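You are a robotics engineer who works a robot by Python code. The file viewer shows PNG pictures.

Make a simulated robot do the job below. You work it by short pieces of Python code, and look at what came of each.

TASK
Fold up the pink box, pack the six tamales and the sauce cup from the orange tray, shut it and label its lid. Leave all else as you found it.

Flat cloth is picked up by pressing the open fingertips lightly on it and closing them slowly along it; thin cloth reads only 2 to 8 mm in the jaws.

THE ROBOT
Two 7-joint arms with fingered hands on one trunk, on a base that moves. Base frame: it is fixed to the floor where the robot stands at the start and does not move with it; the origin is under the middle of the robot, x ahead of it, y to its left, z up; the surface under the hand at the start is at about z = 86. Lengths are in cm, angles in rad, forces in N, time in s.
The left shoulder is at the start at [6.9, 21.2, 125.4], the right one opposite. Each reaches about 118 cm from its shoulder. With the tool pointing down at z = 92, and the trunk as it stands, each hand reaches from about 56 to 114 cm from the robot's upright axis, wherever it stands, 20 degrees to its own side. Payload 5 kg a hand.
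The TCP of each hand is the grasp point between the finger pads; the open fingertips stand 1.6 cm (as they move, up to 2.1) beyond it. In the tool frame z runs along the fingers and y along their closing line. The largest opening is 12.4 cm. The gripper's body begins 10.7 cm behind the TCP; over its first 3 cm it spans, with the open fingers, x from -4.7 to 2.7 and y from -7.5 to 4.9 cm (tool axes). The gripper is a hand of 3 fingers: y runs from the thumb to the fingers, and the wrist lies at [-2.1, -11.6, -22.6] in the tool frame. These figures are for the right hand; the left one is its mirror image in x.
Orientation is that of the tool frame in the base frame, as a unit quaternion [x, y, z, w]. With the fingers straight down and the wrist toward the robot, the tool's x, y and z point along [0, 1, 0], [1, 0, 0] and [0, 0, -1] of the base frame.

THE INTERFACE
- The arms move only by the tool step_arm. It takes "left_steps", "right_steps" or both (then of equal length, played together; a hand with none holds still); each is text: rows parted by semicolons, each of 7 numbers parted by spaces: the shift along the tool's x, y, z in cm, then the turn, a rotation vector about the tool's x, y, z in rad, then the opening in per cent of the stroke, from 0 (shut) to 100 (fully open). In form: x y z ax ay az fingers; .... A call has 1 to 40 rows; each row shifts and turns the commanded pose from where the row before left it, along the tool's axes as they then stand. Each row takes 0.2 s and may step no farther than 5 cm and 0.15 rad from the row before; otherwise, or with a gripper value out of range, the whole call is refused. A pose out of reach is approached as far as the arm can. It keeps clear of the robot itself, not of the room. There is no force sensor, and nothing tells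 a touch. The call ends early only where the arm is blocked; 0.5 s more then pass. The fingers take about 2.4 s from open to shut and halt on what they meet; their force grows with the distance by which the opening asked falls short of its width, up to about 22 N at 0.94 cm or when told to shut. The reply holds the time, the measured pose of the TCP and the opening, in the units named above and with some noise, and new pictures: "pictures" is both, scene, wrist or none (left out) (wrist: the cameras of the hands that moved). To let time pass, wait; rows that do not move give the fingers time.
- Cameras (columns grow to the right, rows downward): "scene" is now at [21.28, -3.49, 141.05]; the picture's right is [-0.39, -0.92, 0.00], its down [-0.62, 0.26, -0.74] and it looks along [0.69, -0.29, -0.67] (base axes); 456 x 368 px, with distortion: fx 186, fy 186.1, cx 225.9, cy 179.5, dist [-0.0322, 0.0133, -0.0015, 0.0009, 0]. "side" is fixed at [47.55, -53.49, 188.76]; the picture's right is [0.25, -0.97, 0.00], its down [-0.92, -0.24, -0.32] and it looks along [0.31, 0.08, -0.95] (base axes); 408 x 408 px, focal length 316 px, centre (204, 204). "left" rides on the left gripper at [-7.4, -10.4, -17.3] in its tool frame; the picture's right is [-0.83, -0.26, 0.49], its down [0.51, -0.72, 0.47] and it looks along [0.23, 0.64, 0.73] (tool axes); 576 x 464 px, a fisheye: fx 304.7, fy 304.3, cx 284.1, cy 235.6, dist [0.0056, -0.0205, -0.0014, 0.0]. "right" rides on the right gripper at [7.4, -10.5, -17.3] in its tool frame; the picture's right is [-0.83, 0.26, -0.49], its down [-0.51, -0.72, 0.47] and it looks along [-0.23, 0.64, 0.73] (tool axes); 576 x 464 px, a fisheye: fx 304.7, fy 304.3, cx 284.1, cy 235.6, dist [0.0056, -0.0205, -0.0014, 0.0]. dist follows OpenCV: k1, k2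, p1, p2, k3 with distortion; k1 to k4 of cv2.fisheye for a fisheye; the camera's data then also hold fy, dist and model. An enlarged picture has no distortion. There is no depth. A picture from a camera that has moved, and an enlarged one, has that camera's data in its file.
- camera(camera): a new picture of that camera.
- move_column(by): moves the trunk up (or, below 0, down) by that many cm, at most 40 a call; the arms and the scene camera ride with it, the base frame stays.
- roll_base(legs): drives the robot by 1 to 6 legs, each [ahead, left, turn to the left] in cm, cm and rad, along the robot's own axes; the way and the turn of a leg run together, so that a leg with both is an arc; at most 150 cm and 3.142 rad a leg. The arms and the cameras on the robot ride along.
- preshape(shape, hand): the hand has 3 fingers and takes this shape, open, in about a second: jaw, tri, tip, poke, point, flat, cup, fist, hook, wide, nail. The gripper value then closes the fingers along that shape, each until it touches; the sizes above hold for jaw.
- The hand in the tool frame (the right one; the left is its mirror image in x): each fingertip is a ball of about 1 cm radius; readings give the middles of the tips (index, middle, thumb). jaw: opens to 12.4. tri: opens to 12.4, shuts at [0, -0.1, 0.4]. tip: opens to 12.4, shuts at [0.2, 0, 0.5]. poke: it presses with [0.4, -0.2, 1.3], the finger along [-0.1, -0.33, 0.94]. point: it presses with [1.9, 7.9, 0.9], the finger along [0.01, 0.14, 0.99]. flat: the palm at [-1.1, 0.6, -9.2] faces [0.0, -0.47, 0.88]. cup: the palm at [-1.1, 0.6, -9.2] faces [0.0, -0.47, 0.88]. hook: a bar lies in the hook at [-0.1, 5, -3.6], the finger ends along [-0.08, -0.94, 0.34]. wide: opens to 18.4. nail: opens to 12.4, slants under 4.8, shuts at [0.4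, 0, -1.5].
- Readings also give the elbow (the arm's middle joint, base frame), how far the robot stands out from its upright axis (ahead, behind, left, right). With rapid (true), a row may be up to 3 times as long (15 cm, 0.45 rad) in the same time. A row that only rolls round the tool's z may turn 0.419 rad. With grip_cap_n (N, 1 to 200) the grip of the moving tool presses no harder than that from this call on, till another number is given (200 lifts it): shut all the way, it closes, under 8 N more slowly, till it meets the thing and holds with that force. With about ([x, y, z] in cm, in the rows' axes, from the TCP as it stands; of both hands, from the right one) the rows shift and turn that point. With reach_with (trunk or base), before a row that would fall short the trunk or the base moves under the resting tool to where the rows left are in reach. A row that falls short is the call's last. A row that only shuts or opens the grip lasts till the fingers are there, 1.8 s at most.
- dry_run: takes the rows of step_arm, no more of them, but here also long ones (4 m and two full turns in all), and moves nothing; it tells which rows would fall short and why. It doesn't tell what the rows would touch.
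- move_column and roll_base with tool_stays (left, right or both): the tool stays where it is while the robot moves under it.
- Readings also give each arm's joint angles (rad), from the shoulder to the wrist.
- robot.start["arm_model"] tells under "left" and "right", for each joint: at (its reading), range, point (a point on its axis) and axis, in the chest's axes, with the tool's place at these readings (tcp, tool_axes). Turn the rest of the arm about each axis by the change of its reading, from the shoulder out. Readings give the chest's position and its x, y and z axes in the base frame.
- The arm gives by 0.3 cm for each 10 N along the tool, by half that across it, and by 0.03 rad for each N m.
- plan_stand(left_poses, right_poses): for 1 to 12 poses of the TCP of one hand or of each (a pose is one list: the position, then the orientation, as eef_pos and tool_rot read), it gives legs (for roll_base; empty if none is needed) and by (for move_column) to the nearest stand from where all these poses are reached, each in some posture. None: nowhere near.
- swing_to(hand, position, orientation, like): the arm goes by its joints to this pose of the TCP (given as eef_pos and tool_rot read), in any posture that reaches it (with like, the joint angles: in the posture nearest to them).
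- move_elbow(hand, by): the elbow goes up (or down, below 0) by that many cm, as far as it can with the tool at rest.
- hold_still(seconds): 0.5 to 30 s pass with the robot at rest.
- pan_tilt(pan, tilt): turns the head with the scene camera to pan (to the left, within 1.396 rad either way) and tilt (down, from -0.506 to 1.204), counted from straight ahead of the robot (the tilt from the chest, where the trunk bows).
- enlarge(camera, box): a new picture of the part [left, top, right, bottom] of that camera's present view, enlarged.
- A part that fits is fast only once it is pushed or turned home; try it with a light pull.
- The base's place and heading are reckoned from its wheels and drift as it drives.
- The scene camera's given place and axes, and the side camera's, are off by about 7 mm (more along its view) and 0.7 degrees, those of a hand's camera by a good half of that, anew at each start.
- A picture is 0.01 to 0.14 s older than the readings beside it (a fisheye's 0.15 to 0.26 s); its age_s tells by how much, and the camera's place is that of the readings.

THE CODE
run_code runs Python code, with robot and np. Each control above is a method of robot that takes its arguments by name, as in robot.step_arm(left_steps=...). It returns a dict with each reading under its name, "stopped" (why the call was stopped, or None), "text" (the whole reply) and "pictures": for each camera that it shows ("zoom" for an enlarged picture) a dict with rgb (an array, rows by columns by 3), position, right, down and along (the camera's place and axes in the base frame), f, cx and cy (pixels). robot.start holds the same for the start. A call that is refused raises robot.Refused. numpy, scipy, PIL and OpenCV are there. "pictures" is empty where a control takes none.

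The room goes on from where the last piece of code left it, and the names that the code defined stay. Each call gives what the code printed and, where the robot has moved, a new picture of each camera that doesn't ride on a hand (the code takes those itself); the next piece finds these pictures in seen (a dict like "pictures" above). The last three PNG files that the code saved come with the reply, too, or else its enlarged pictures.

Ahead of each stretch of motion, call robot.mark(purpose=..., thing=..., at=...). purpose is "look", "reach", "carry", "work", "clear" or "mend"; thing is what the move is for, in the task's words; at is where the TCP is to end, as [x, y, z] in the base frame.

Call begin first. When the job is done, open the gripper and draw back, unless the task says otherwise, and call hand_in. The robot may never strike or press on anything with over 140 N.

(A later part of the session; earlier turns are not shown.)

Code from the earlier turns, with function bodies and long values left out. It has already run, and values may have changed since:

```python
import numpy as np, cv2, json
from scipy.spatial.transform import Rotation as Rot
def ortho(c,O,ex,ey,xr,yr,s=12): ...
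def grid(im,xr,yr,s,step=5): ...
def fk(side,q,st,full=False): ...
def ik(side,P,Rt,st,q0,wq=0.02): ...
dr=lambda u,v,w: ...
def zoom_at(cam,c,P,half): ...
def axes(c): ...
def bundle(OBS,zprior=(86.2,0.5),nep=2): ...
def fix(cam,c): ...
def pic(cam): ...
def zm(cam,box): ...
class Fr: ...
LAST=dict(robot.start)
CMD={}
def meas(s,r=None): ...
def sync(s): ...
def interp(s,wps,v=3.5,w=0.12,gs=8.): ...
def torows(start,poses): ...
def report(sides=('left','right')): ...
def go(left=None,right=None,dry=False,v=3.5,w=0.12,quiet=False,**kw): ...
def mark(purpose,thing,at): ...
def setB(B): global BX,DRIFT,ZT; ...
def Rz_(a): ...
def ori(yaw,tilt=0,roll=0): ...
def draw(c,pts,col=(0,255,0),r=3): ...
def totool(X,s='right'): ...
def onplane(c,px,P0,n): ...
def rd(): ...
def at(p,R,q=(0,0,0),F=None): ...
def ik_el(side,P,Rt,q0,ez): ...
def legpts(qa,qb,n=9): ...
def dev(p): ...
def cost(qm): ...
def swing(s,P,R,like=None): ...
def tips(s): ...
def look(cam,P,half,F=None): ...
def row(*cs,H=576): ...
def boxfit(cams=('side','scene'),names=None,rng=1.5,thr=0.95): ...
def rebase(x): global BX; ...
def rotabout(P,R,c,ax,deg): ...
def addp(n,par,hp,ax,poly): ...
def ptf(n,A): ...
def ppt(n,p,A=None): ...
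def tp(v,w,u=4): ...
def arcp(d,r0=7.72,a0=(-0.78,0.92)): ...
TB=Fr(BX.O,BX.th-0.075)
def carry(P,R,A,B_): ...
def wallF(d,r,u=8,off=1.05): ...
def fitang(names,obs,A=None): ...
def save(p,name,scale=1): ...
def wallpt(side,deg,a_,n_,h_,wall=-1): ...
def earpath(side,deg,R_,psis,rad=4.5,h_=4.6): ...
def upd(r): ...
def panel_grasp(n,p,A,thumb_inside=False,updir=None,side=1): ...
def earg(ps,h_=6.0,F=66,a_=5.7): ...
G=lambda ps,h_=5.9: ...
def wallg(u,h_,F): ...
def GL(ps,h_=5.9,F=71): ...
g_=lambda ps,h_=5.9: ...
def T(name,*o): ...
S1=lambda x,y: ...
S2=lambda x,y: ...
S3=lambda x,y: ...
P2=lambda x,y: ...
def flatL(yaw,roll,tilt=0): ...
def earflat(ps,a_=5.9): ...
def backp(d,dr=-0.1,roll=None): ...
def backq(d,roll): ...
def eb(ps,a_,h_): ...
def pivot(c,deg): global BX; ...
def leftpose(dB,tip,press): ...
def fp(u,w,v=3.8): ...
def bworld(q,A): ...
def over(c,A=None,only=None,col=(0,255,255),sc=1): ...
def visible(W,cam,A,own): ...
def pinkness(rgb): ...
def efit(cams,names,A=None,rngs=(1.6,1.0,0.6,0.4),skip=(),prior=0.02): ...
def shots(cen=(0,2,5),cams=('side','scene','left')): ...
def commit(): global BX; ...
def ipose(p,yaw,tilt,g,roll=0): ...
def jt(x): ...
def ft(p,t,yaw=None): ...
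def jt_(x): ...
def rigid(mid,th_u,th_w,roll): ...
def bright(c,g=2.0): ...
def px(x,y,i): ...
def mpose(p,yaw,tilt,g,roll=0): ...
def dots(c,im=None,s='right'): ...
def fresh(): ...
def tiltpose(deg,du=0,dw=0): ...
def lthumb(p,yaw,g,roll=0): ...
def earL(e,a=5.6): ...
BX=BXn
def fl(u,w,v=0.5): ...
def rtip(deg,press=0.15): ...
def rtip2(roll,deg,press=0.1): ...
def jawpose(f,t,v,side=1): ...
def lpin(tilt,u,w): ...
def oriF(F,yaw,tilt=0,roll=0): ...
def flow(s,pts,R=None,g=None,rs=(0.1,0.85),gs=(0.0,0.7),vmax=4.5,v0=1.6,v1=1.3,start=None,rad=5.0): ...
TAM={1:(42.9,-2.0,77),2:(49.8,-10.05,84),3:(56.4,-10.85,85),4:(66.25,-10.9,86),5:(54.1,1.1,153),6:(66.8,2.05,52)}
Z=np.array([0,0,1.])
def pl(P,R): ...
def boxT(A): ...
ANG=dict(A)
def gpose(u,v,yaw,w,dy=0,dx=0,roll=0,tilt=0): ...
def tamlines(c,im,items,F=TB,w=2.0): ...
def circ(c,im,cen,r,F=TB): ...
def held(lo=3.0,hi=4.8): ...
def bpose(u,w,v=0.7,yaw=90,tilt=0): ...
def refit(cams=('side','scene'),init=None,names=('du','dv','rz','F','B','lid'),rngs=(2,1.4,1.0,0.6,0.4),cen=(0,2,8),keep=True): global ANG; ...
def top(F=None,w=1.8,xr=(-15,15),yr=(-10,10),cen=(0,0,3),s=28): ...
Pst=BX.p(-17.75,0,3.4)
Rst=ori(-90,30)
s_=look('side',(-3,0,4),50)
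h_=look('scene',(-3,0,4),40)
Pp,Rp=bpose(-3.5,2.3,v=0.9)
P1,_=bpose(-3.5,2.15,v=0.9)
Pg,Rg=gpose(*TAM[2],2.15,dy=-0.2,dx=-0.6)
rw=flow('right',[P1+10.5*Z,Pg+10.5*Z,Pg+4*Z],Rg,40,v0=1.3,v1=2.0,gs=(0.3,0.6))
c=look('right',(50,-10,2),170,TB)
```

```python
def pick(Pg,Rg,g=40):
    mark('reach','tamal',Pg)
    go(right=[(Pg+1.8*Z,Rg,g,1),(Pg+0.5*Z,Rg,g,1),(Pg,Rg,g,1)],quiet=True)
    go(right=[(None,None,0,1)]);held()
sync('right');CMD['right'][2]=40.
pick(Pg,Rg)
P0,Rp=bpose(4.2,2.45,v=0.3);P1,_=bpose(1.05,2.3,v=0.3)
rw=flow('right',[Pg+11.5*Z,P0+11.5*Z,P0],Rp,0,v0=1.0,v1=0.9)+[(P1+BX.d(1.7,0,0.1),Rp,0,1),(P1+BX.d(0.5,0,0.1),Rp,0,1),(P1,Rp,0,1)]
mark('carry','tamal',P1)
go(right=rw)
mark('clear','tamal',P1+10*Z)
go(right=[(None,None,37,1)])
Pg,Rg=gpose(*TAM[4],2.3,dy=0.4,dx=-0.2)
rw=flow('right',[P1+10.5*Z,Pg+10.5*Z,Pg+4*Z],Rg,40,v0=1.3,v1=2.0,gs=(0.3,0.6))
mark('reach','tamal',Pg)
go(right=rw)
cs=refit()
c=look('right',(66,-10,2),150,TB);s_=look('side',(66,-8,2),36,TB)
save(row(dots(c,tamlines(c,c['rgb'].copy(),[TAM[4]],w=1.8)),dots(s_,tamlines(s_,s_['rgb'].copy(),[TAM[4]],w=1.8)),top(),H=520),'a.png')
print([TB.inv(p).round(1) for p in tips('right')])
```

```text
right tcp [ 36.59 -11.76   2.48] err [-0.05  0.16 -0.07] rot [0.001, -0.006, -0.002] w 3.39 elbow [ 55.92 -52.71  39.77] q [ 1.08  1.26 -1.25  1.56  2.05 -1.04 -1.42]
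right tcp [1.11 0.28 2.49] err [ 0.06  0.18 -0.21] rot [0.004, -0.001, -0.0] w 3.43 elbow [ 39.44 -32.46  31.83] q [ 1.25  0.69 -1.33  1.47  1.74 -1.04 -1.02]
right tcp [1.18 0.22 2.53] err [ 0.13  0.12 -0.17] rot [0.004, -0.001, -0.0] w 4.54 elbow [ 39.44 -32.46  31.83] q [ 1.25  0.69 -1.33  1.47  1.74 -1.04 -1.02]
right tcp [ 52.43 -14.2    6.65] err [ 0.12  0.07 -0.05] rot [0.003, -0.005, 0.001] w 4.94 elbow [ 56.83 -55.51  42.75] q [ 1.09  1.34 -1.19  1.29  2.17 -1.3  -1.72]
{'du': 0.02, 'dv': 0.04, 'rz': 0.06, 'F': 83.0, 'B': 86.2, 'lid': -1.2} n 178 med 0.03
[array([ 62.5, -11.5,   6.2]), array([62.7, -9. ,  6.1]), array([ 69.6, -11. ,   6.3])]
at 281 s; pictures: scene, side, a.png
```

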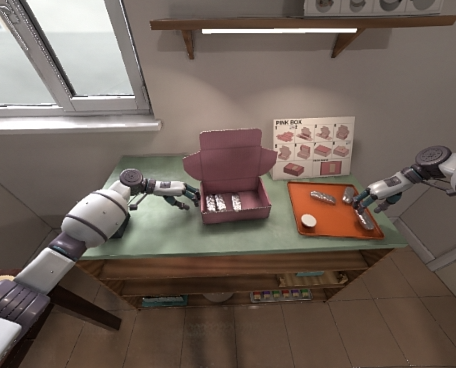

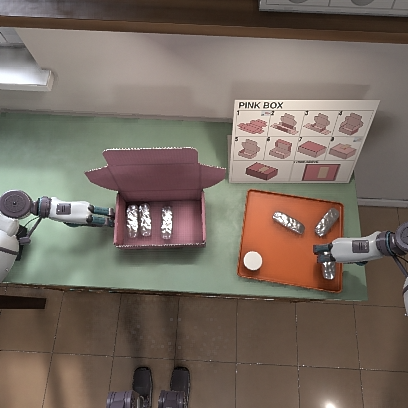

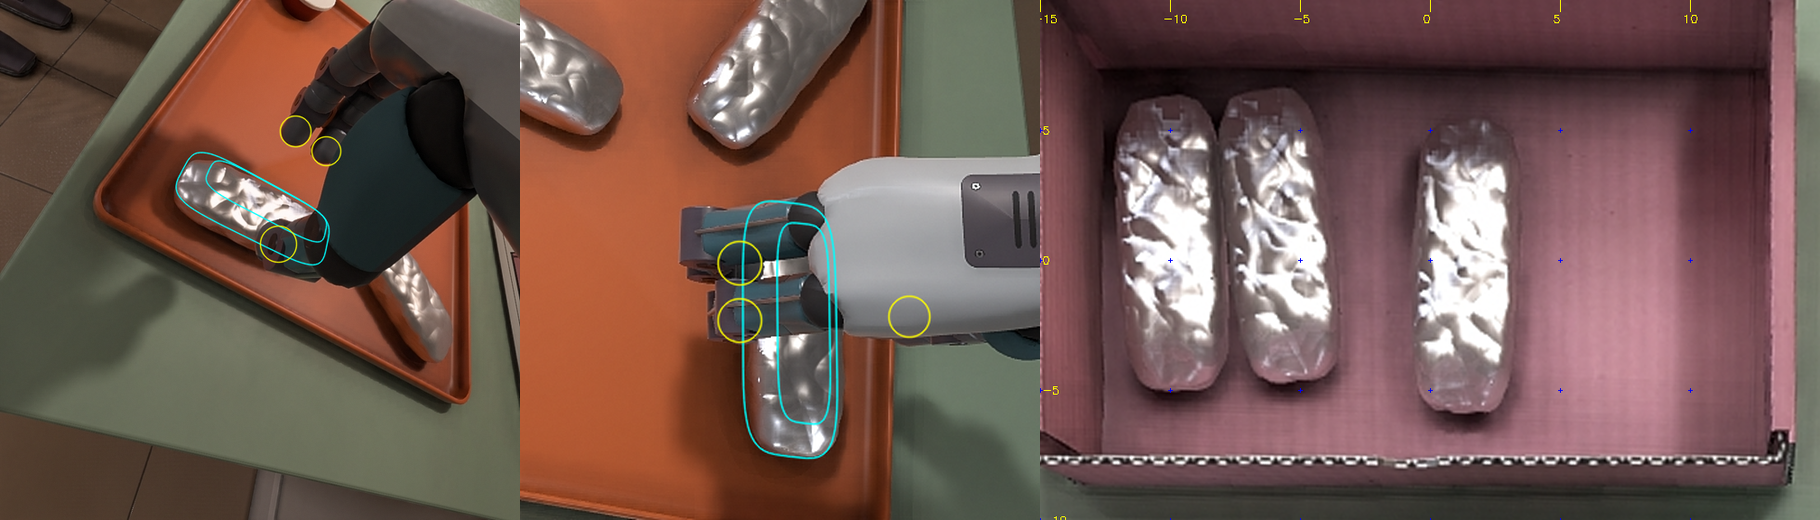

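```python
sync('right');CMD['right'][2]=40.
Pg,Rg=gpose(66.45,-10.9,86,2.4,dy=0.4,dx=-0.2)
pick(Pg,Rg)
P0,R0p=bpose(7.1,2.7,v=0.2,tilt=-9);P1,Rp=bpose(5.05,2.45,v=0.2)
rw=flow('right',[Pg+11.5*Z,P0+11.5*Z+BX.d(0.3,0,0),P0],R0p,0,v0=1.0,v1=0.9)+[(P1+BX.d(0.9,0,0.15),ori(90,-4),0,1),(P1+BX.d(0.2,0,0.1),Rp,0,1),(P1,Rp,0,1)]
mark('carry','tamal',P1)
go(right=rw)
mark('clear','tamal',P1+10*Z)
go(right=[(None,None,37,1)])
CUP=(42.3,-11.95)
Pg,Rg=gpose(*CUP,20,2.35)
rw=flow('right',[P1+10.5*Z,Pg+10.5*Z,Pg+5*Z],Rg,54,v0=1.3,v1=2.0,gs=(0.3,0.7),rs=(0.22,0.9))
mark('reach','sauce cup',Pg)
go(right=rw,dry=True);go(right=rw)
cs=refit()
c=look('right',(42,-12,2),110,TB);s_=look('scene',(42,-12,2),16,TB)
save(row(dots(c,circ(c,c['rgb'].copy(),(*CUP,3.4),2.85)),s_,top(),H=520),'a.png')
print([TB.inv(p).round(1) for p in tips('right')])
```

```text
right tcp [ 52.44 -14.29   2.87] err [-0.04  0.08  0.07] rot [0.002, -0.002, -0.001] w 3.28 elbow [ 56.31 -54.63  41.31] q [ 1.08  1.31 -1.24  1.25  2.19 -1.26 -1.76]
right tcp [4.97 0.08 2.84] err [-0.08  0.08 -0.01] rot [-0.002, 0.0, -0.003] w 3.11 elbow [ 41.   -34.26  32.12] q [ 1.23  0.74 -1.29  1.47  1.76 -1.08 -1.07]
right tcp [4.98 0.07 2.83] err [-0.07  0.07 -0.02] rot [-0.002, -0.002, -0.003] w 4.8 elbow [ 41.   -34.26  32.12] q [ 1.23  0.74 -1.29  1.47  1.76 -1.08 -1.07]
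18 rows: every row is in reach
right fingertips at the last pose, as now bent (base frame): [[68.4, -63.0, 93.4], [69.4, -65.2, 93.4], [62.9, -67.4, 93.5]]
right tcp [ 28.33 -13.74   7.75] err [-0.19  0.01  0.  ] rot [0.003, -0.006, 0.001] w 6.52 elbow [ 57.66 -58.68  43.94] q [ 1.02  1.42 -1.25  2.1   0.88 -0.71  0.63]
{'du': -0.03, 'dv': 0.01, 'rz': -0.01, 'F': 82.9, 'B': 86.3, 'lid': -1.3} n 179 med 0.04
[array([39.7, -8.3,  7.3]), array([41.9, -7.4,  7.3]), array([ 43.4, -16.1,   7.4])]
at 294 s; pictures: scene, side, a.png
```

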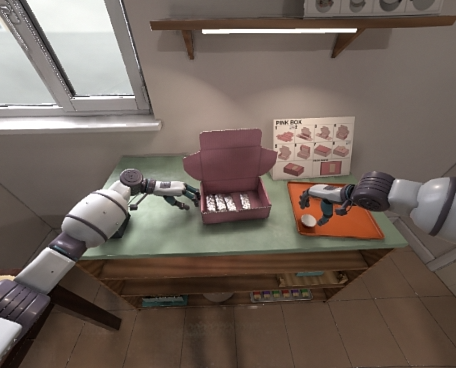

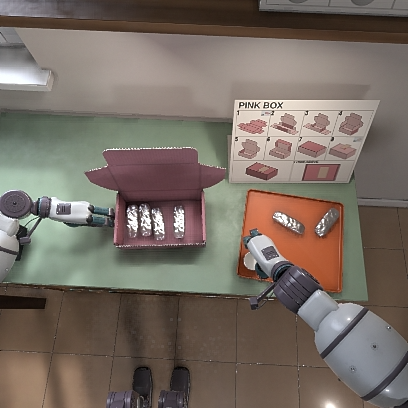

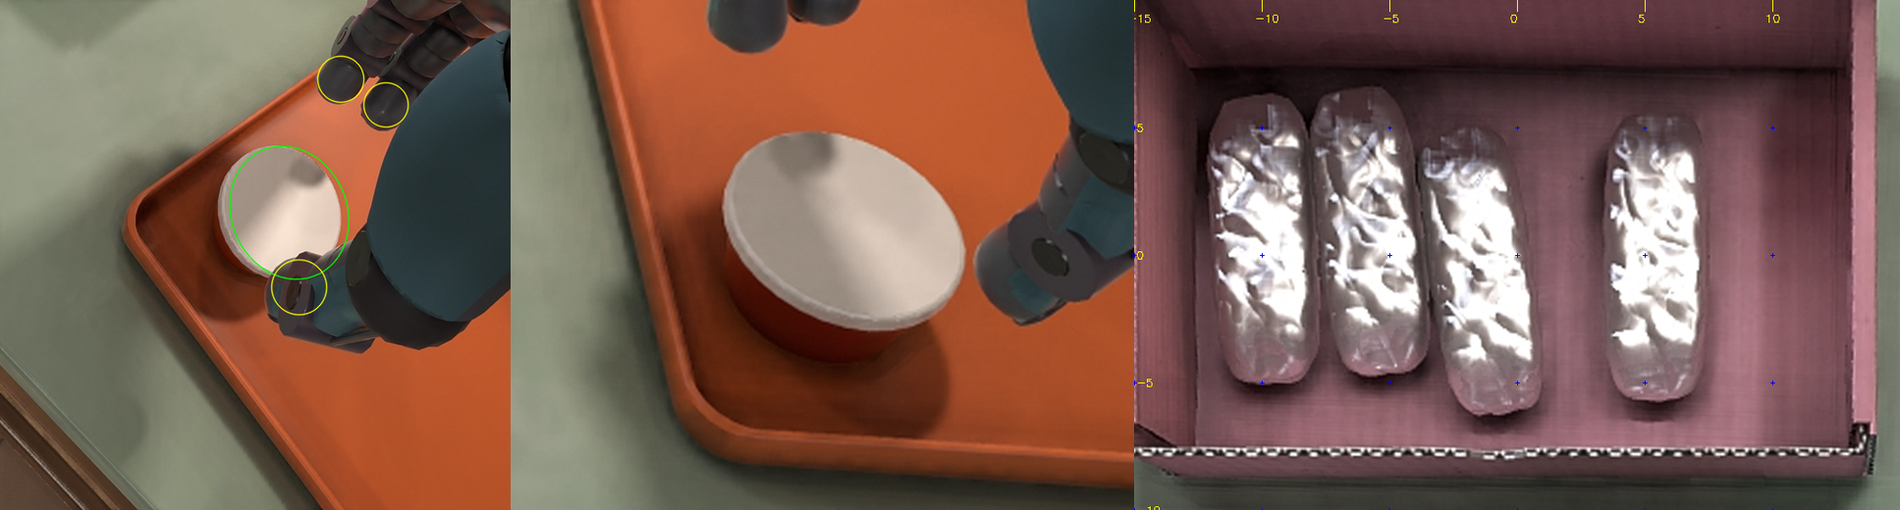

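```python
sync('right');CMD['right'][2]=54.
Pg,Rg=gpose(CUP[0]-0.15,CUP[1]-0.1,20,2.2,dy=0.1)
mark('reach','sauce cup',Pg)
go(right=[(Pg+2.6*Z,Rg,57,1),(Pg+1.0*Z,Rg,57,1),(Pg+0.3*Z,Rg,57,1),(Pg,Rg,57,1)],quiet=True)
go(right=[(None,None,0,1)]);print(LAST['right_fingertips']);held(4.2,6.0)
P0,Rp=bpose(9.8,2.45,v=-0.4,yaw=0)
rw=flow('right',[Pg+11.8*Z,P0+11.5*Z,P0+6.5*Z],Rp,0,v0=0.9,v1=1.0,vmax=3.5)
mark('carry','sauce cup',P0)
go(right=rw,dry=True);go(right=rw)
c=look('right',(9,0,6),150);s_=look('side',(8,0,6),36);l_=look('left',(9,0,8),90)
save(row(dots(c),s_,l_),'a.png')
```

```text
right tcp [ 28.48 -13.94   2.85] err [ 0.12 -0.19  0.25] rot [-0.023, 0.003, -0.001] w 4.53 elbow [ 57.51 -57.56  42.48] q [ 1.03  1.38 -1.33  2.04  0.83 -0.66  0.66]
[[0.78, 2.49, 0.37], [-1.46, 2.53, 0.43], [-0.06, -4.37, 0.29]]
13 rows: every row is in reach
right fingertips at the last pose, as now bent (base frame): [[75.4, -42.3, 95.1], [76.0, -44.5, 95.0], [69.0, -45.1, 95.1]]
right tcp [ 9.43 -0.12  9.43] err [-0.17  0.28  0.08] rot [-0.004, 0.002, 0.004] w 4.38 elbow [ 46.72 -39.03  33.95] q [ 1.19  0.9  -1.26  1.95  0.64 -1.22  1.08]
at 300 s; pictures: scene, side, a.png
```

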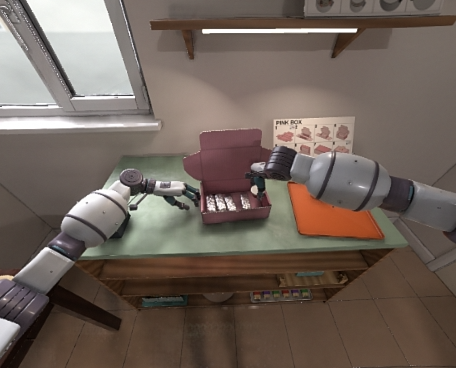

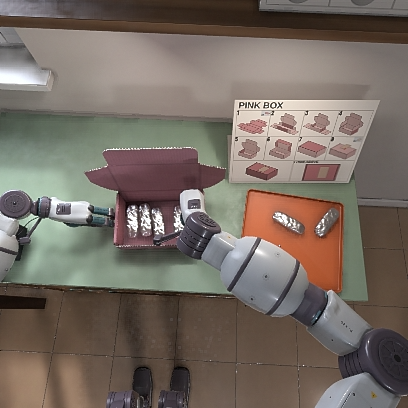

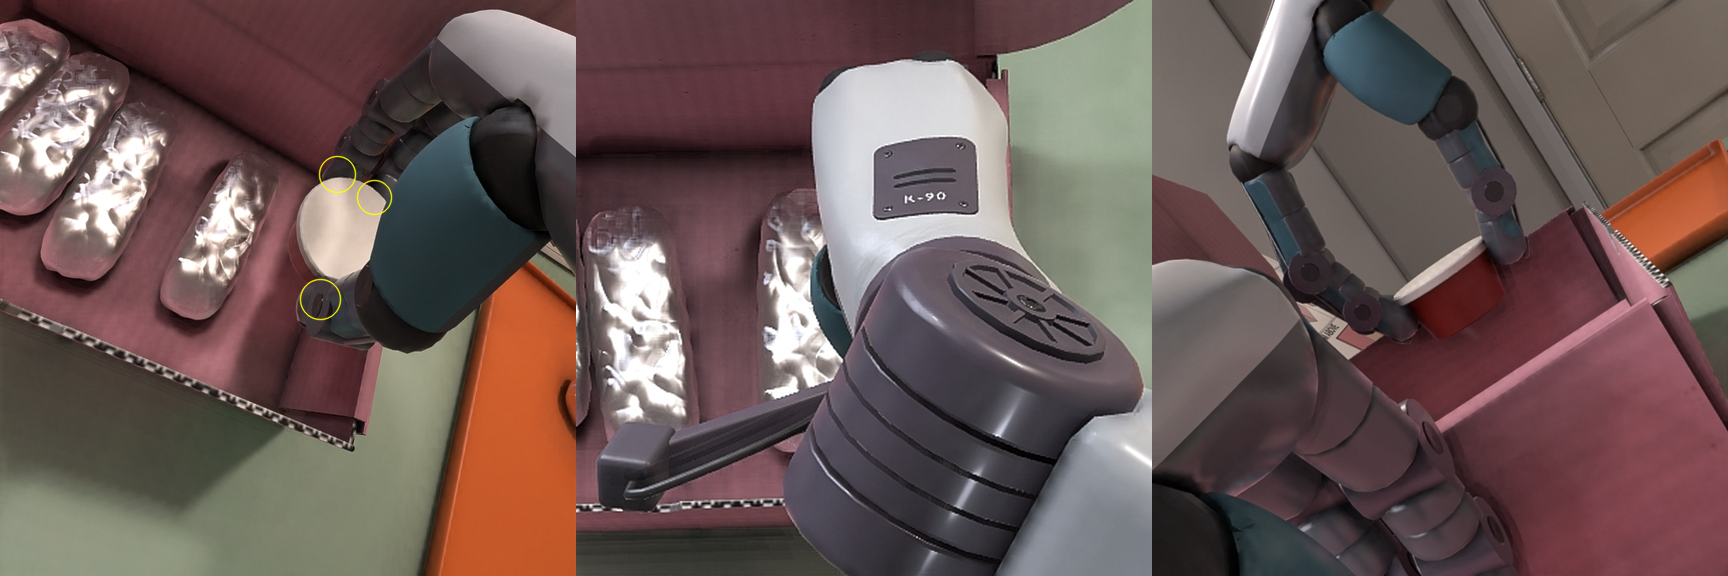

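```python
print(LAST['right_fingertips'],[BX.inv(p).round(1) for p in tips('right')])
c=look('right',(9.6,-0.8,10),55);l_=look('left',(9.6,-0.8,9),32)
def cupl(k,cen):
    im=bright(k,1.3);circ(k,im,cen,2.85,BX);circ(k,im,(cen[0],cen[1],cen[2]-3.05),2.1,BX);return im
save(row(cupl(c,(9.6,-0.9,10.1)),cupl(l_,(9.6,-0.9,10.1)),H=700),'a.png')
```

```text
[[0.95, 2.48, 0.46], [-1.67, 2.51, 0.58], [-0.11, -4.12, 0.34]] [array([8.5, 2.4, 9. ]), array([11.1,  2.4,  8.8]), array([ 9.6, -4.2,  9.1])]
at 300 s; pictures: a.png
```

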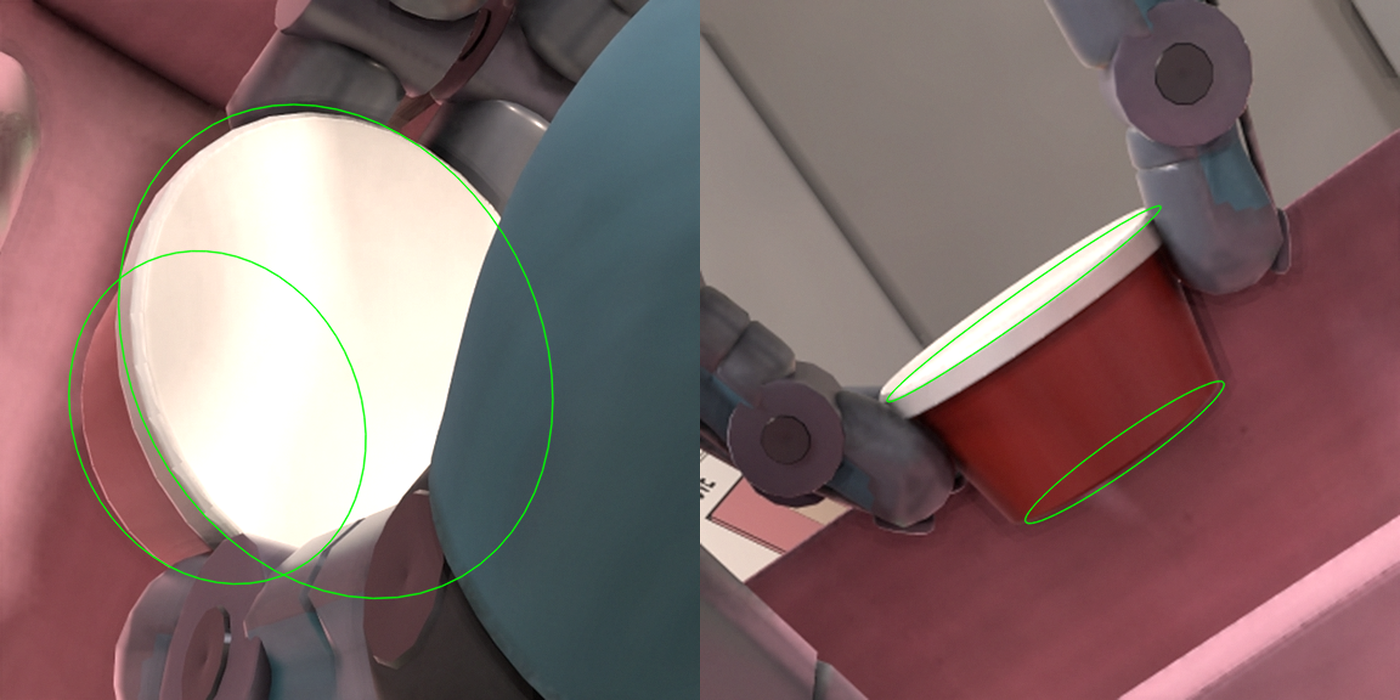

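```python
sync('right');CMD['right'][2]=0.
Rp=ori(0)
def cp_(u,w): return (BX.p(u,-0.15,w),Rp,0,1)
mark('carry','sauce cup',BX.p(7.4,-0.15,2.62))
go(right=[cp_(9.7,7.6),cp_(9.75,5.4),cp_(9.75,3.7),cp_(9.6,2.95),cp_(8.7,2.9),cp_(7.8,2.9),cp_(7.45,2.85),cp_(7.55,2.62)])
mark('clear','sauce cup',BX.p(7.55,-0.15,13))
go(right=[(None,None,57,1)])
P1=CMD['right'][0].copy()
Pg,Rg=gpose(*TAM[6],2.3,dy=0.2,dx=0.3)
rw=flow('right',[P1+10.5*Z,Pg+10.5*Z,Pg+4*Z],Rg,42,v0=1.0,v1=2.0,gs=(0.3,0.7),rs=(0.2,0.85))
mark('reach','tamal',Pg)
go(right=rw,dry=True);go(right=rw)
cs=refit()
c=look('right',(66,2,2),150,TB);s_=look('scene',(6,0,3),22)
save(row(dots(c,tamlines(c,c['rgb'].copy(),[TAM[6],TAM[5]],w=1.8)),s_,top(),H=520),'a.png')
print([TB.inv(p).round(1) for p in tips('right')])
```

```text
right tcp [ 7.9  -0.29  2.65] err [ 0.35 -0.14  0.03] rot [-0.001, 0.002, -0.006] w 4.3 elbow [ 44.48 -38.77  30.52] q [ 1.11  0.84 -1.3   1.89  0.53 -1.17  1.13]
right tcp [ 7.92 -0.27  2.6 ] err [ 0.37 -0.12 -0.02] rot [-0.001, 0.002, -0.006] w 7.27 elbow [ 44.48 -38.77  30.52] q [ 1.11  0.84 -1.3   1.89  0.53 -1.17  1.13]
16 rows: every row is in reach
right fingertips at the last pose, as now bent (base frame): [[85.2, -82.3, 92.2], [87.5, -83.4, 92.2], [82.0, -91.0, 92.3]]
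right tcp [54.16 -2.    6.39] err [ 0.45 -0.22 -0.31] rot [-0.003, -0.001, -0.005] w 5.24 elbow [ 54.67 -50.32  39.47] q [ 1.11  1.2  -1.11  1.13  2.05 -1.03 -1.2 ]
{'du': 0.05, 'dv': -0.01, 'rz': 0.02, 'F': 83.1, 'B': 86.3, 'lid': -1.3} n 179 med 0.04
[array([63.4,  3.2,  5.9]), array([64.9,  5.2,  5.9]), array([69.6, -0.7,  6. ])]
at 308 s; pictures: scene, side, a.png
```

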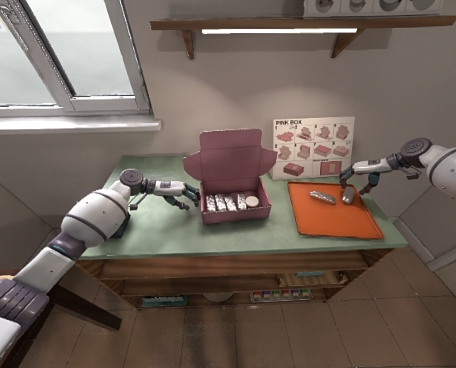

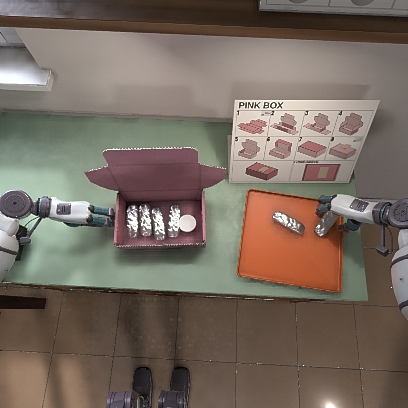

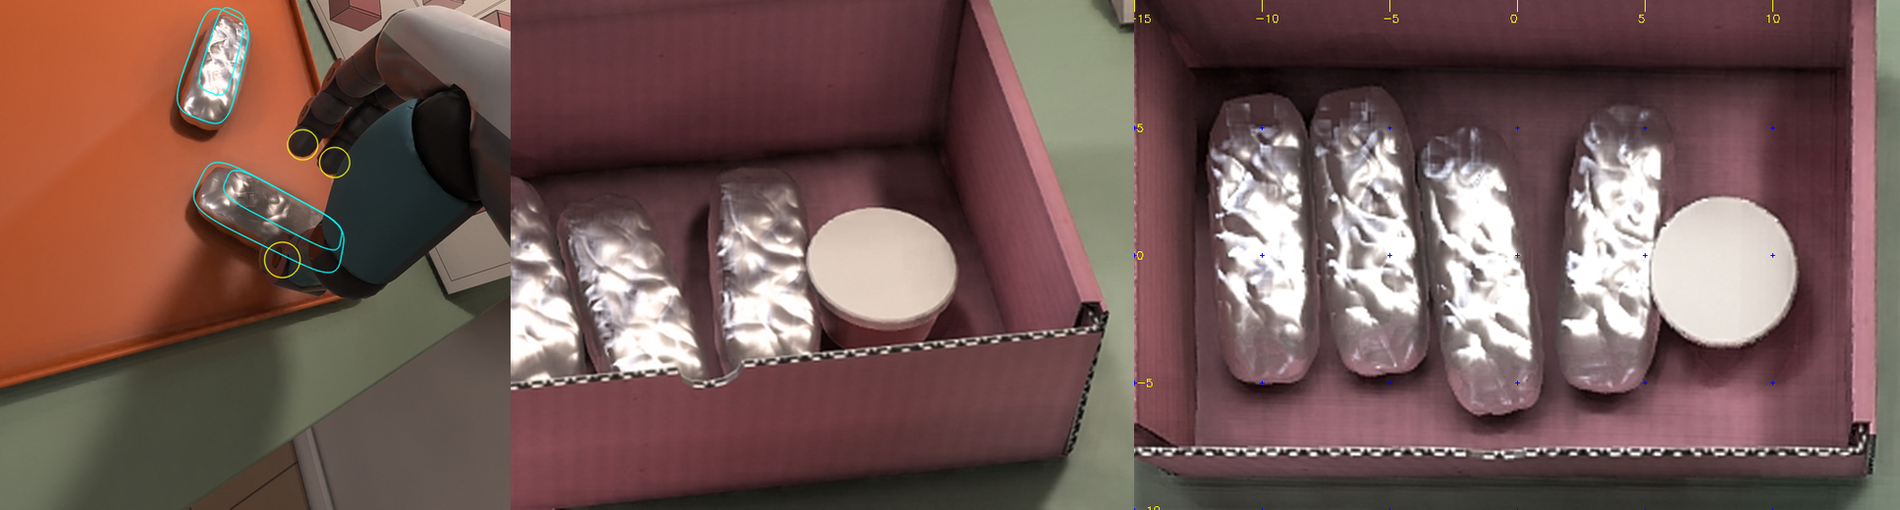

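```python
sync('right');CMD['right'][2]=42.
Pg,Rg=gpose(66.9,1.95,52,2.3,dy=0.2,dx=0.3)
pick(Pg,Rg,42)
P1,Rp=bpose(-3.75,5.05,v=0.0)
rw=flow('right',[Pg+12*Z,P1+9.3*Z,P1],Rp,0,v0=1.0,v1=0.7)
mark('carry','tamal',P1)
go(right=rw)
mark('clear','tamal',P1+8*Z)
go(right=[(None,None,37,1)])
Pg,Rg=gpose(54.2,1.0,153,2.15)
rw=flow('right',[P1+8*Z,Pg+10.5*Z,Pg+4*Z],Rg,44,v0=1.2,v1=2.0,gs=(0.3,0.7),rs=(0.42,0.95))
mark('reach','tamal',Pg)
r=go(right=rw+[(Pg,Rg,44,2)],dry=True)
q=np.array(LAST['right_joint angles']);q,e=ik('right',Pg,Rg,LAST,q);print(q.round(2),e,[TB.inv(p).round(0) for p in fk('right',q,LAST,True)[2]],TB.inv(Pg+Rg@np.array([7.4,-10.5,-17.3])))
c=look('right',(-3,0,4),130);s_=look('scene',(-2,0,4),24)
save(row(c,s_),'a.png')
```

```text
right tcp [53.53 -2.12  2.78] err [-0.23 -0.22  0.08] rot [-0.001, 0.003, -0.001] w 3.41 elbow [ 54.04 -49.8   38.06] q [ 1.08  1.17 -1.13  1.09  2.08 -0.99 -1.26]
right tcp [-3.99 -0.46  5.79] err [-0.24 -0.26  0.34] rot [0.003, 0.006, 0.001] w 3.2 elbow [ 37.47 -30.84  32.41] q [ 1.27  0.65 -1.32  1.53  1.69 -1.05 -0.9 ]
right tcp [-3.98 -0.48  5.79] err [-0.23 -0.28  0.34] rot [0.005, 0.003, 0.001] w 4.37 elbow [ 37.47 -30.84  32.41] q [ 1.27  0.65 -1.32  1.53  1.68 -1.05 -0.9 ]
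21 rows: every row is in reach
right fingertips at the last pose, as now bent (base frame): [[77.5, -74.7, 88.3], [77.9, -72.5, 88.3], [84.1, -75.6, 88.4]]
[ 1.45  0.79 -1.6   0.83  1.91 -1.8  -2.6 ] 0.00512575554748031 [array([ 20., -66.,  50.]), array([ 28., -66.,  50.]), array([ 38., -56.,  47.]), array([ 58., -30.,  39.]), array([ 60., -16.,  35.]), array([58., 12., 25.]), array([56.,  9., 21.])] [65.74  6.91 19.85]
at 316 s; pictures: scene, side, a.png
```

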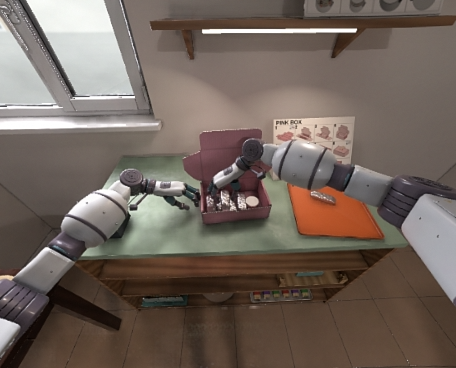

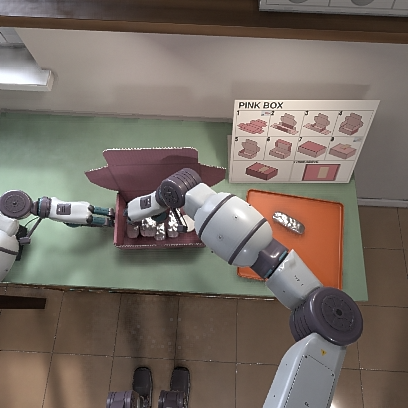

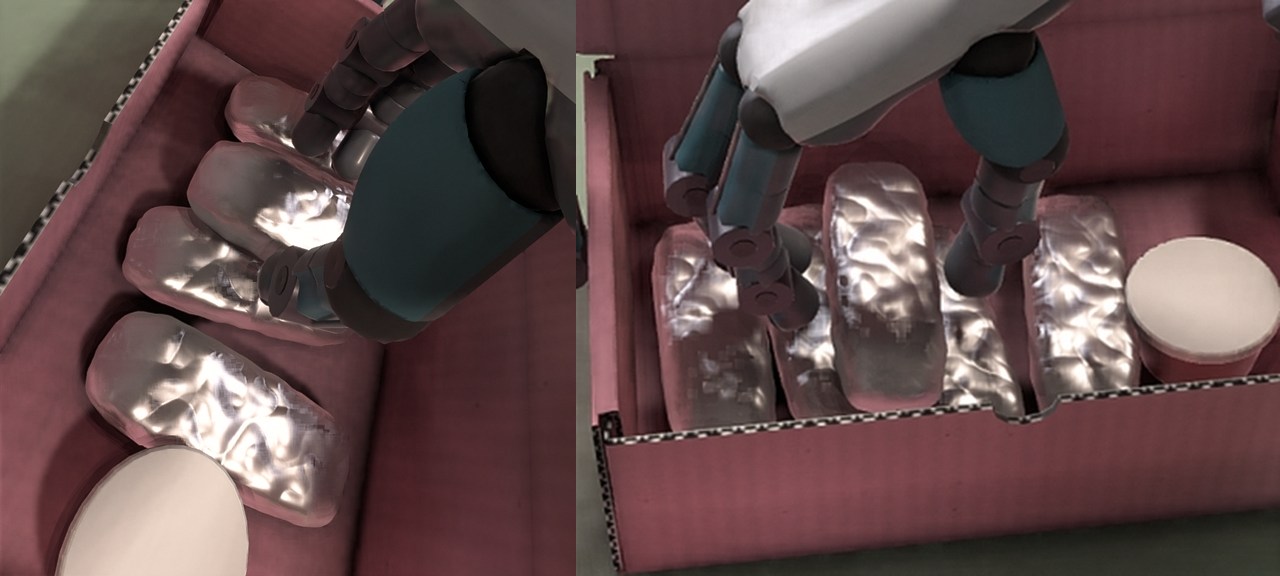

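```python
go(right=rw)
c=look('right',(54,1,2),130,TB);s_=look('side',(54,4,5),50,TB)
save(row(dots(c,tamlines(c,c['rgb'].copy(),[(54.2,1.0,153)],w=1.8)),s_,top(w=4.6),H=520),'a.png')
print([TB.inv(p).round(1) for p in tips('right')])
```

```text
right tcp [41.5  -2.01  6.75] err [-0.17 -0.24  0.2 ] rot [0.002, 0.001, -0.002] w 5.31 elbow [ 44.62 -34.68  37.81] q [ 1.37  0.83 -1.3   0.93  1.75 -1.92 -2.51]
[array([53.3, -2.9,  6.2]), array([51.1, -1.9,  6.3]), array([56. ,  4.1,  6.3])]
at 320 s; pictures: scene, side, a.png
```

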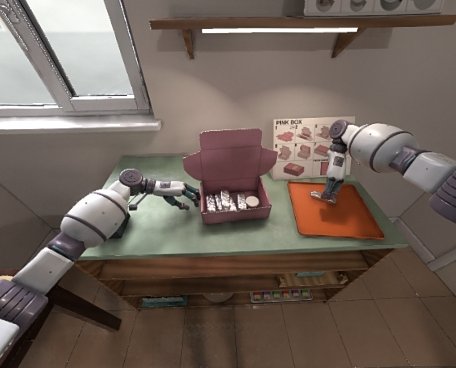

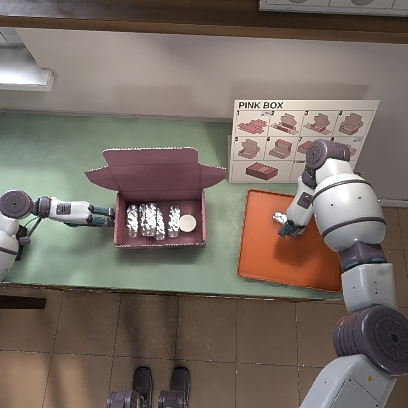

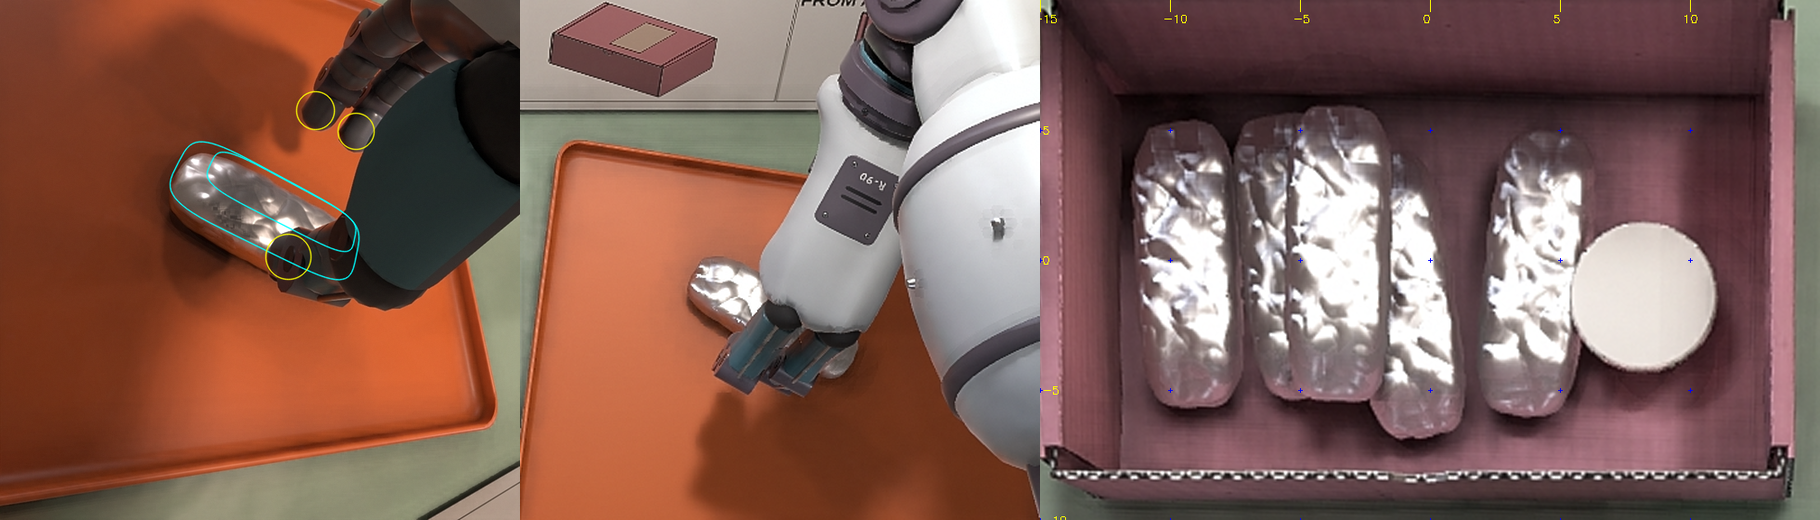

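```python
sync('right');CMD['right'][2]=44.
Pg,Rg=gpose(54.2,1.0,153,2.15,dy=-0.35)
pick(Pg,Rg,44)
P1,Rp=bpose(3.25,5.0,v=0.2)
rw=flow('right',[Pg+12*Z,P1+9.3*Z,P1],Rp,0,v0=1.0,v1=0.7,rs=(0.05,0.6))
mark('carry','tamal',P1)
go(right=rw)
mark('clear','tamal',P1+8*Z)
go(right=[(None,None,35,1)])
go(right=[(P1+1.3*Z,Rp,35,1),(P1+4*Z,Rp,35,1),(P1+7*Z+BX.d(1,0,0),Rp,35,1)])
c=look('right',(0,0,4),130);s_=look('scene',(0,0,4),30)
save(row(c,s_),'a.png')
```

```text
right tcp [41.66 -1.47  2.41] err [-0.2   0.   -0.14] rot [0.001, 0.003, 0.003] w 3.65 elbow [ 42.52 -33.2   36.19] q [ 1.34  0.78 -1.33  0.82  1.73 -1.88 -2.59]
right tcp [ 3.15 -0.07  5.44] err [-0.1  -0.07  0.04] rot [-0.002, -0.002, 0.007] w 3.43 elbow [ 41.26 -33.6   33.06] q [ 1.25  0.73 -1.28  1.51  1.75 -1.1  -1.02]
right tcp [ 3.15 -0.08  5.47] err [-0.1  -0.08  0.07] rot [-0.002, -0.002, 0.007] w 4.17 elbow [ 41.26 -33.6   33.06] q [ 1.25  0.73 -1.28  1.51  1.75 -1.1  -1.02]
right tcp [ 4.17 -0.09 12.39] err [-0.08 -0.09 -0.01] rot [-0.0, -0.002, 0.007] w 4.2 elbow [ 42.41 -33.06  36.22] q [ 1.33  0.77 -1.26  1.57  1.78 -1.17 -0.96]
at 330 s; pictures: scene, side, a.png
```

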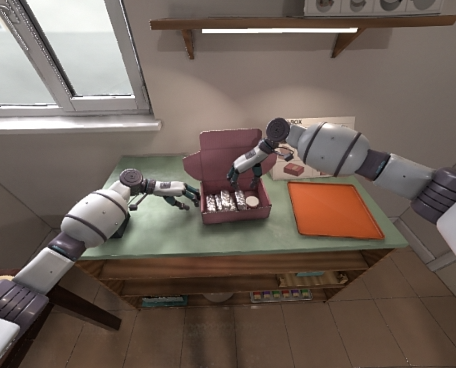

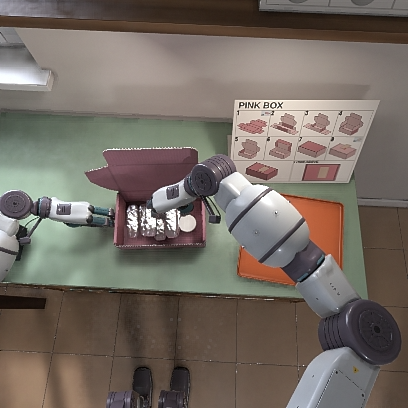

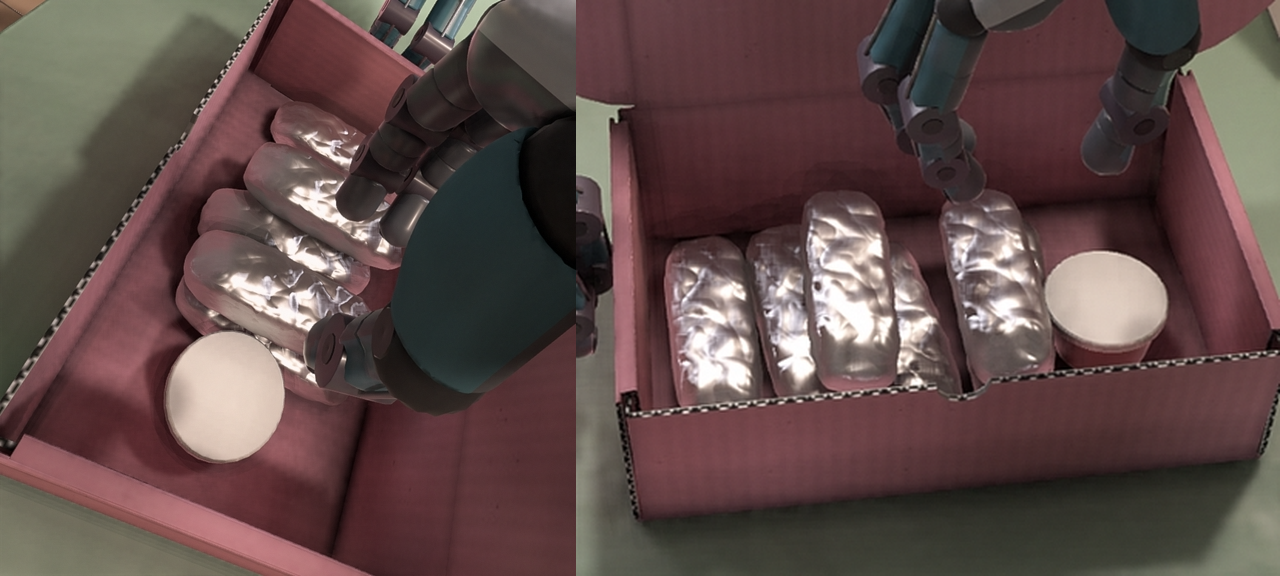

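```python
cs=refit()
def flatR(e,n):
    e=np.array(e,float);e/=np.linalg.norm(e);n=np.array(n,float);n-=e*(n@e);n/=np.linalg.norm(n)
    y=0.883*e-0.469*n;z=0.469*e+0.883*n;M=np.column_stack([np.cross(y,z),y,z]);return BX.R@Rot.from_matrix(M).as_matrix()
def sideR(sg,psi=45,p=17):
    a,b=np.radians([psi,p]);return flatR((-sg*np.sin(a)*np.cos(b),np.cos(a)*np.cos(b),-np.sin(b)),(-sg*np.cos(a),-np.sin(a),0))
def lidp(u,r,d,al,B=None):
    B=np.radians(B or ANG['B']);al=np.radians(al)
    return np.array([u,8.2+8.25*np.cos(B)-r*np.cos(al)-d*np.sin(al),0.13+8.25*np.sin(B)+r*np.sin(al)-d*np.cos(al)])
MT={'right':np.array([-1.5,12.7,-2.1]),'left':np.array([1.5,12.7,-2.1])};SG={'right':1,'left':-1}
def fpose(s,u,r,d,al,B=None,psi=45,p=17):
    R=sideR(SG[s],psi,p);return at(lidp(SG[s]*u,r,d,al,B),R,MT[s]),R,100
al0=180-ANG['B']-ANG['lid'];print(al0)
for s in ('right','left'):
    q=np.array(LAST[s+'_joint angles'])
    for a in ((23.5,10.5,-3.3,al0),(18.3,10.5,-3.3,al0),(13.1,10.5,4,al0),(13.1,10.5,4,60),(13.1,10.5,4,30)):
        P,R,_=fpose(s,*a);q,e=ik(s,P,R,LAST,q);pts=fk(s,q,LAST,True)[2]
        print(s,a[:3],round(a[3]),q.round(2),round(e,2),'tcp',BX.inv(P).round(0),'wrist',BX.inv(pts[5]).round(0),'elbow',BX.inv(pts[3]).round(0))
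Pr,Rr_,_=fpose('right',23.5,10.5,-3.3,al0);Pl,Rl_,_=fpose('left',23.5,10.5,-3.3,al0)
rw=flow('right',[BX.p(16,-3,17),Pr],Rr_,100,rs=(0.15,1.0),gs=(0.2,0.9),rad=8)
lw=flow('left',[BX.p(-25,-2,9),Pl],Rl_,100,rs=(0.2,1.0),gs=(0.3,0.9),rad=8)
print(len(rw),len(lw));go(left=lw,right=rw,dry=True)
print(BX.inv(TB.p(-32.5,-13.5,7.4)),BX.inv(TB.p(-32.5,-2.8,7.4)))
```

```text
{'du': 0.02, 'dv': -0.03, 'rz': 0.06, 'F': 86.1, 'B': 85.9, 'lid': -0.9} n 154 med 0.04
95.00298568925018
right (23.5, 10.5, -3.3) 95 [ 0.69  0.75 -0.17  1.31  2.   -1.39  0.39] 0.0 tcp [25.  1. 23.] wrist [49. -3. 27.] elbow [ 43. -47.  21.]
right (18.3, 10.5, -3.3) 95 [ 0.66  0.7  -0.17  1.4   1.95 -1.33  0.45] 0.0 tcp [19.  1. 23.] wrist [44. -3. 27.] elbow [ 41. -47.  19.]
right (13.1, 10.5, 4) 95 [ 0.47  0.72 -0.09  1.69  1.91 -1.24  0.58] 0.0 tcp [14. -6. 24.] wrist [ 39. -11.  28.] elbow [ 42. -53.  17.]
right (13.1, 10.5, 4) 60 [ 0.3   0.72 -0.01  1.79  1.91 -1.22  0.53] 0.0 tcp [ 14. -12.  20.] wrist [ 39. -16.  24.] elbow [ 42. -60.  15.]
right (13.1, 10.5, 4) 30 [ 0.21  0.68  0.01  1.77  1.91 -1.22  0.43] 0.0 tcp [ 14. -14.  15.] wrist [ 39. -19.  19.] elbow [ 41. -63.  13.]
left (23.5, 10.5, -3.3) 95 [ 0.6   0.61 -0.23  1.63  1.78 -1.13  0.65] 0.0 tcp [-25.   1.  23.] wrist [-49.  -3.  27.] elbow [-58. -45.  16.]
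left (18.3, 10.5, -3.3) 95 [ 0.62  0.57 -0.29  1.67  1.71 -1.07  0.71] 0.0 tcp [-19.   1.  23.] wrist [-44.  -3.  27.] elbow [-56. -44.  15.]
left (13.1, 10.5, 4) 95 [ 0.52  0.61 -0.34  1.9   1.62 -0.95  0.86] 0.0 tcp [-14.  -6.  24.] wrist [-39. -11.  28.] elbow [-58. -48.  14.]
left (13.1, 10.5, 4) 60 [ 0.36  0.63 -0.31  2.    1.6  -0.91  0.82] 0.0 tcp [-14. -12.  20.] wrist [-39. -16.  24.] elbow [-59. -54.  12.]
left (13.1, 10.5, 4) 30 [ 0.26  0.6  -0.29  1.98  1.6  -0.9   0.7 ] 0.0 tcp [-14. -14.  15.] wrist [-39. -19.  19.] elbow [-58. -58.  11.]
22 22
22 rows: every row is in reach
left fingertips at the last pose, as now bent (base frame): [[66.9, -11.4, 109.2], [66.4, -11.0, 106.8], [61.9, -11.1, 109.7]]
right fingertips at the last pose, as now bent (base frame): [[80.9, -55.6, 109.0], [80.6, -56.2, 106.7], [75.8, -59.2, 109.7]]
[-46.05  -9.67   7.4 ] [-45.25   1.     7.4 ]
at 330 s; pictures: scene, side, 2466_zoom.png, 2468_zoom.png
```

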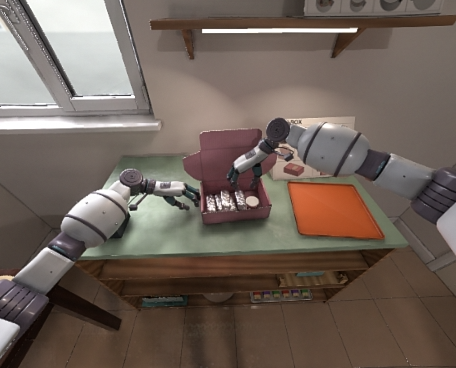

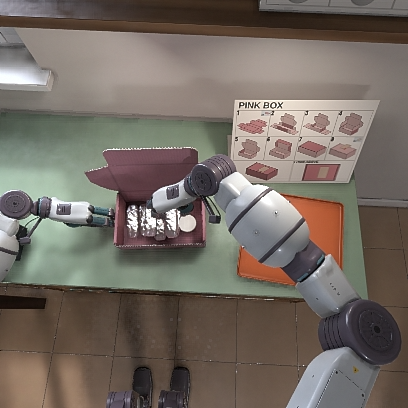

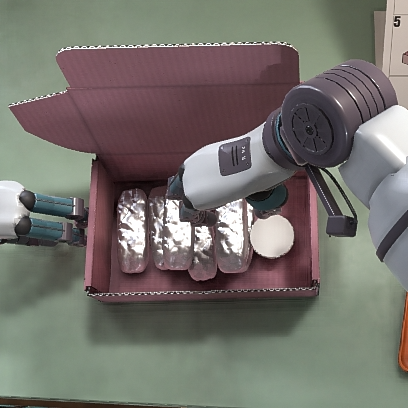

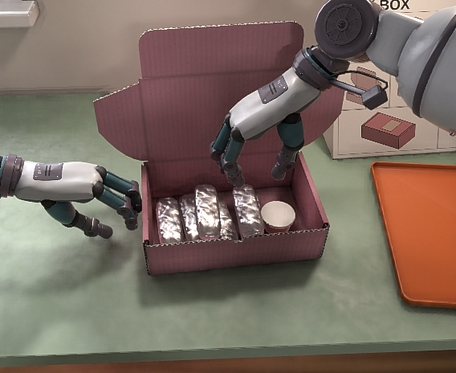

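```python
Pr,Rr_,_=fpose('right',24.5,10.5,-3.3,al0);Pl,Rl_,_=fpose('left',24.5,10.5,-3.3,al0)
rw=flow('right',[BX.p(17,-3,17),Pr],Rr_,35,rs=(0.05,1.0),rad=8)
lw=flow('left',[BX.p(-25,-2,9),Pl],Rl_,24,rs=(0.1,1.0),rad=8)
mark('reach','side flaps of the lid',Pr)
go(left=lw,right=rw)
upd(robot.preshape(shape='flat',hand='right'));upd(robot.preshape(shape='flat',hand='left'))
for s in ('left','right'): sync(s);CMD[s][2]=100.;print(s,LAST[s+'_fingertips'],[BX.inv(p).round(1) for p in tips(s)])
cs=shots(cen=(0,2,12),cams=('side','scene','left','right'))
save(row(*cs,H=480),'a.png')
save(top(w=3.0),'b.png')
```

```text
left tcp [-25.5    0.74  22.68] err [ 0.09 -0.12 -0.28] rot [0.003, -0.0, 0.001] w 3.02 elbow [-68.45 -43.9   27.8 ] q [ 0.83  0.94 -0.76  1.63  2.26 -0.78  0.42]
right tcp [25.64  0.86 23.06] err [0.06 0.   0.1 ] rot [0.006, 0.002, 0.002] w 4.2 elbow [ 51.06 -47.41  33.17] q [ 0.96  1.05 -0.86  1.28  2.55 -1.13  0.12]
left [[-1.46, 11.4, -2.4], [1.48, 12.31, -1.62], [-5.53, 6.71, -5.67]] [array([-24.5,  12.4,  21.5]), array([-24.1,  12.4,  18.4]), array([-28. ,   9.9,  27. ])]
right [[1.61, 11.89, -3.02], [-1.56, 13.08, -2.39], [5.22, 6.83, -5.8]] [array([24.9, 13.2, 22. ]), array([24.7, 13.4, 18.6]), array([28.2, 10. , 27.1])]
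at 336 s; pictures: scene, side, a.png, b.png
```

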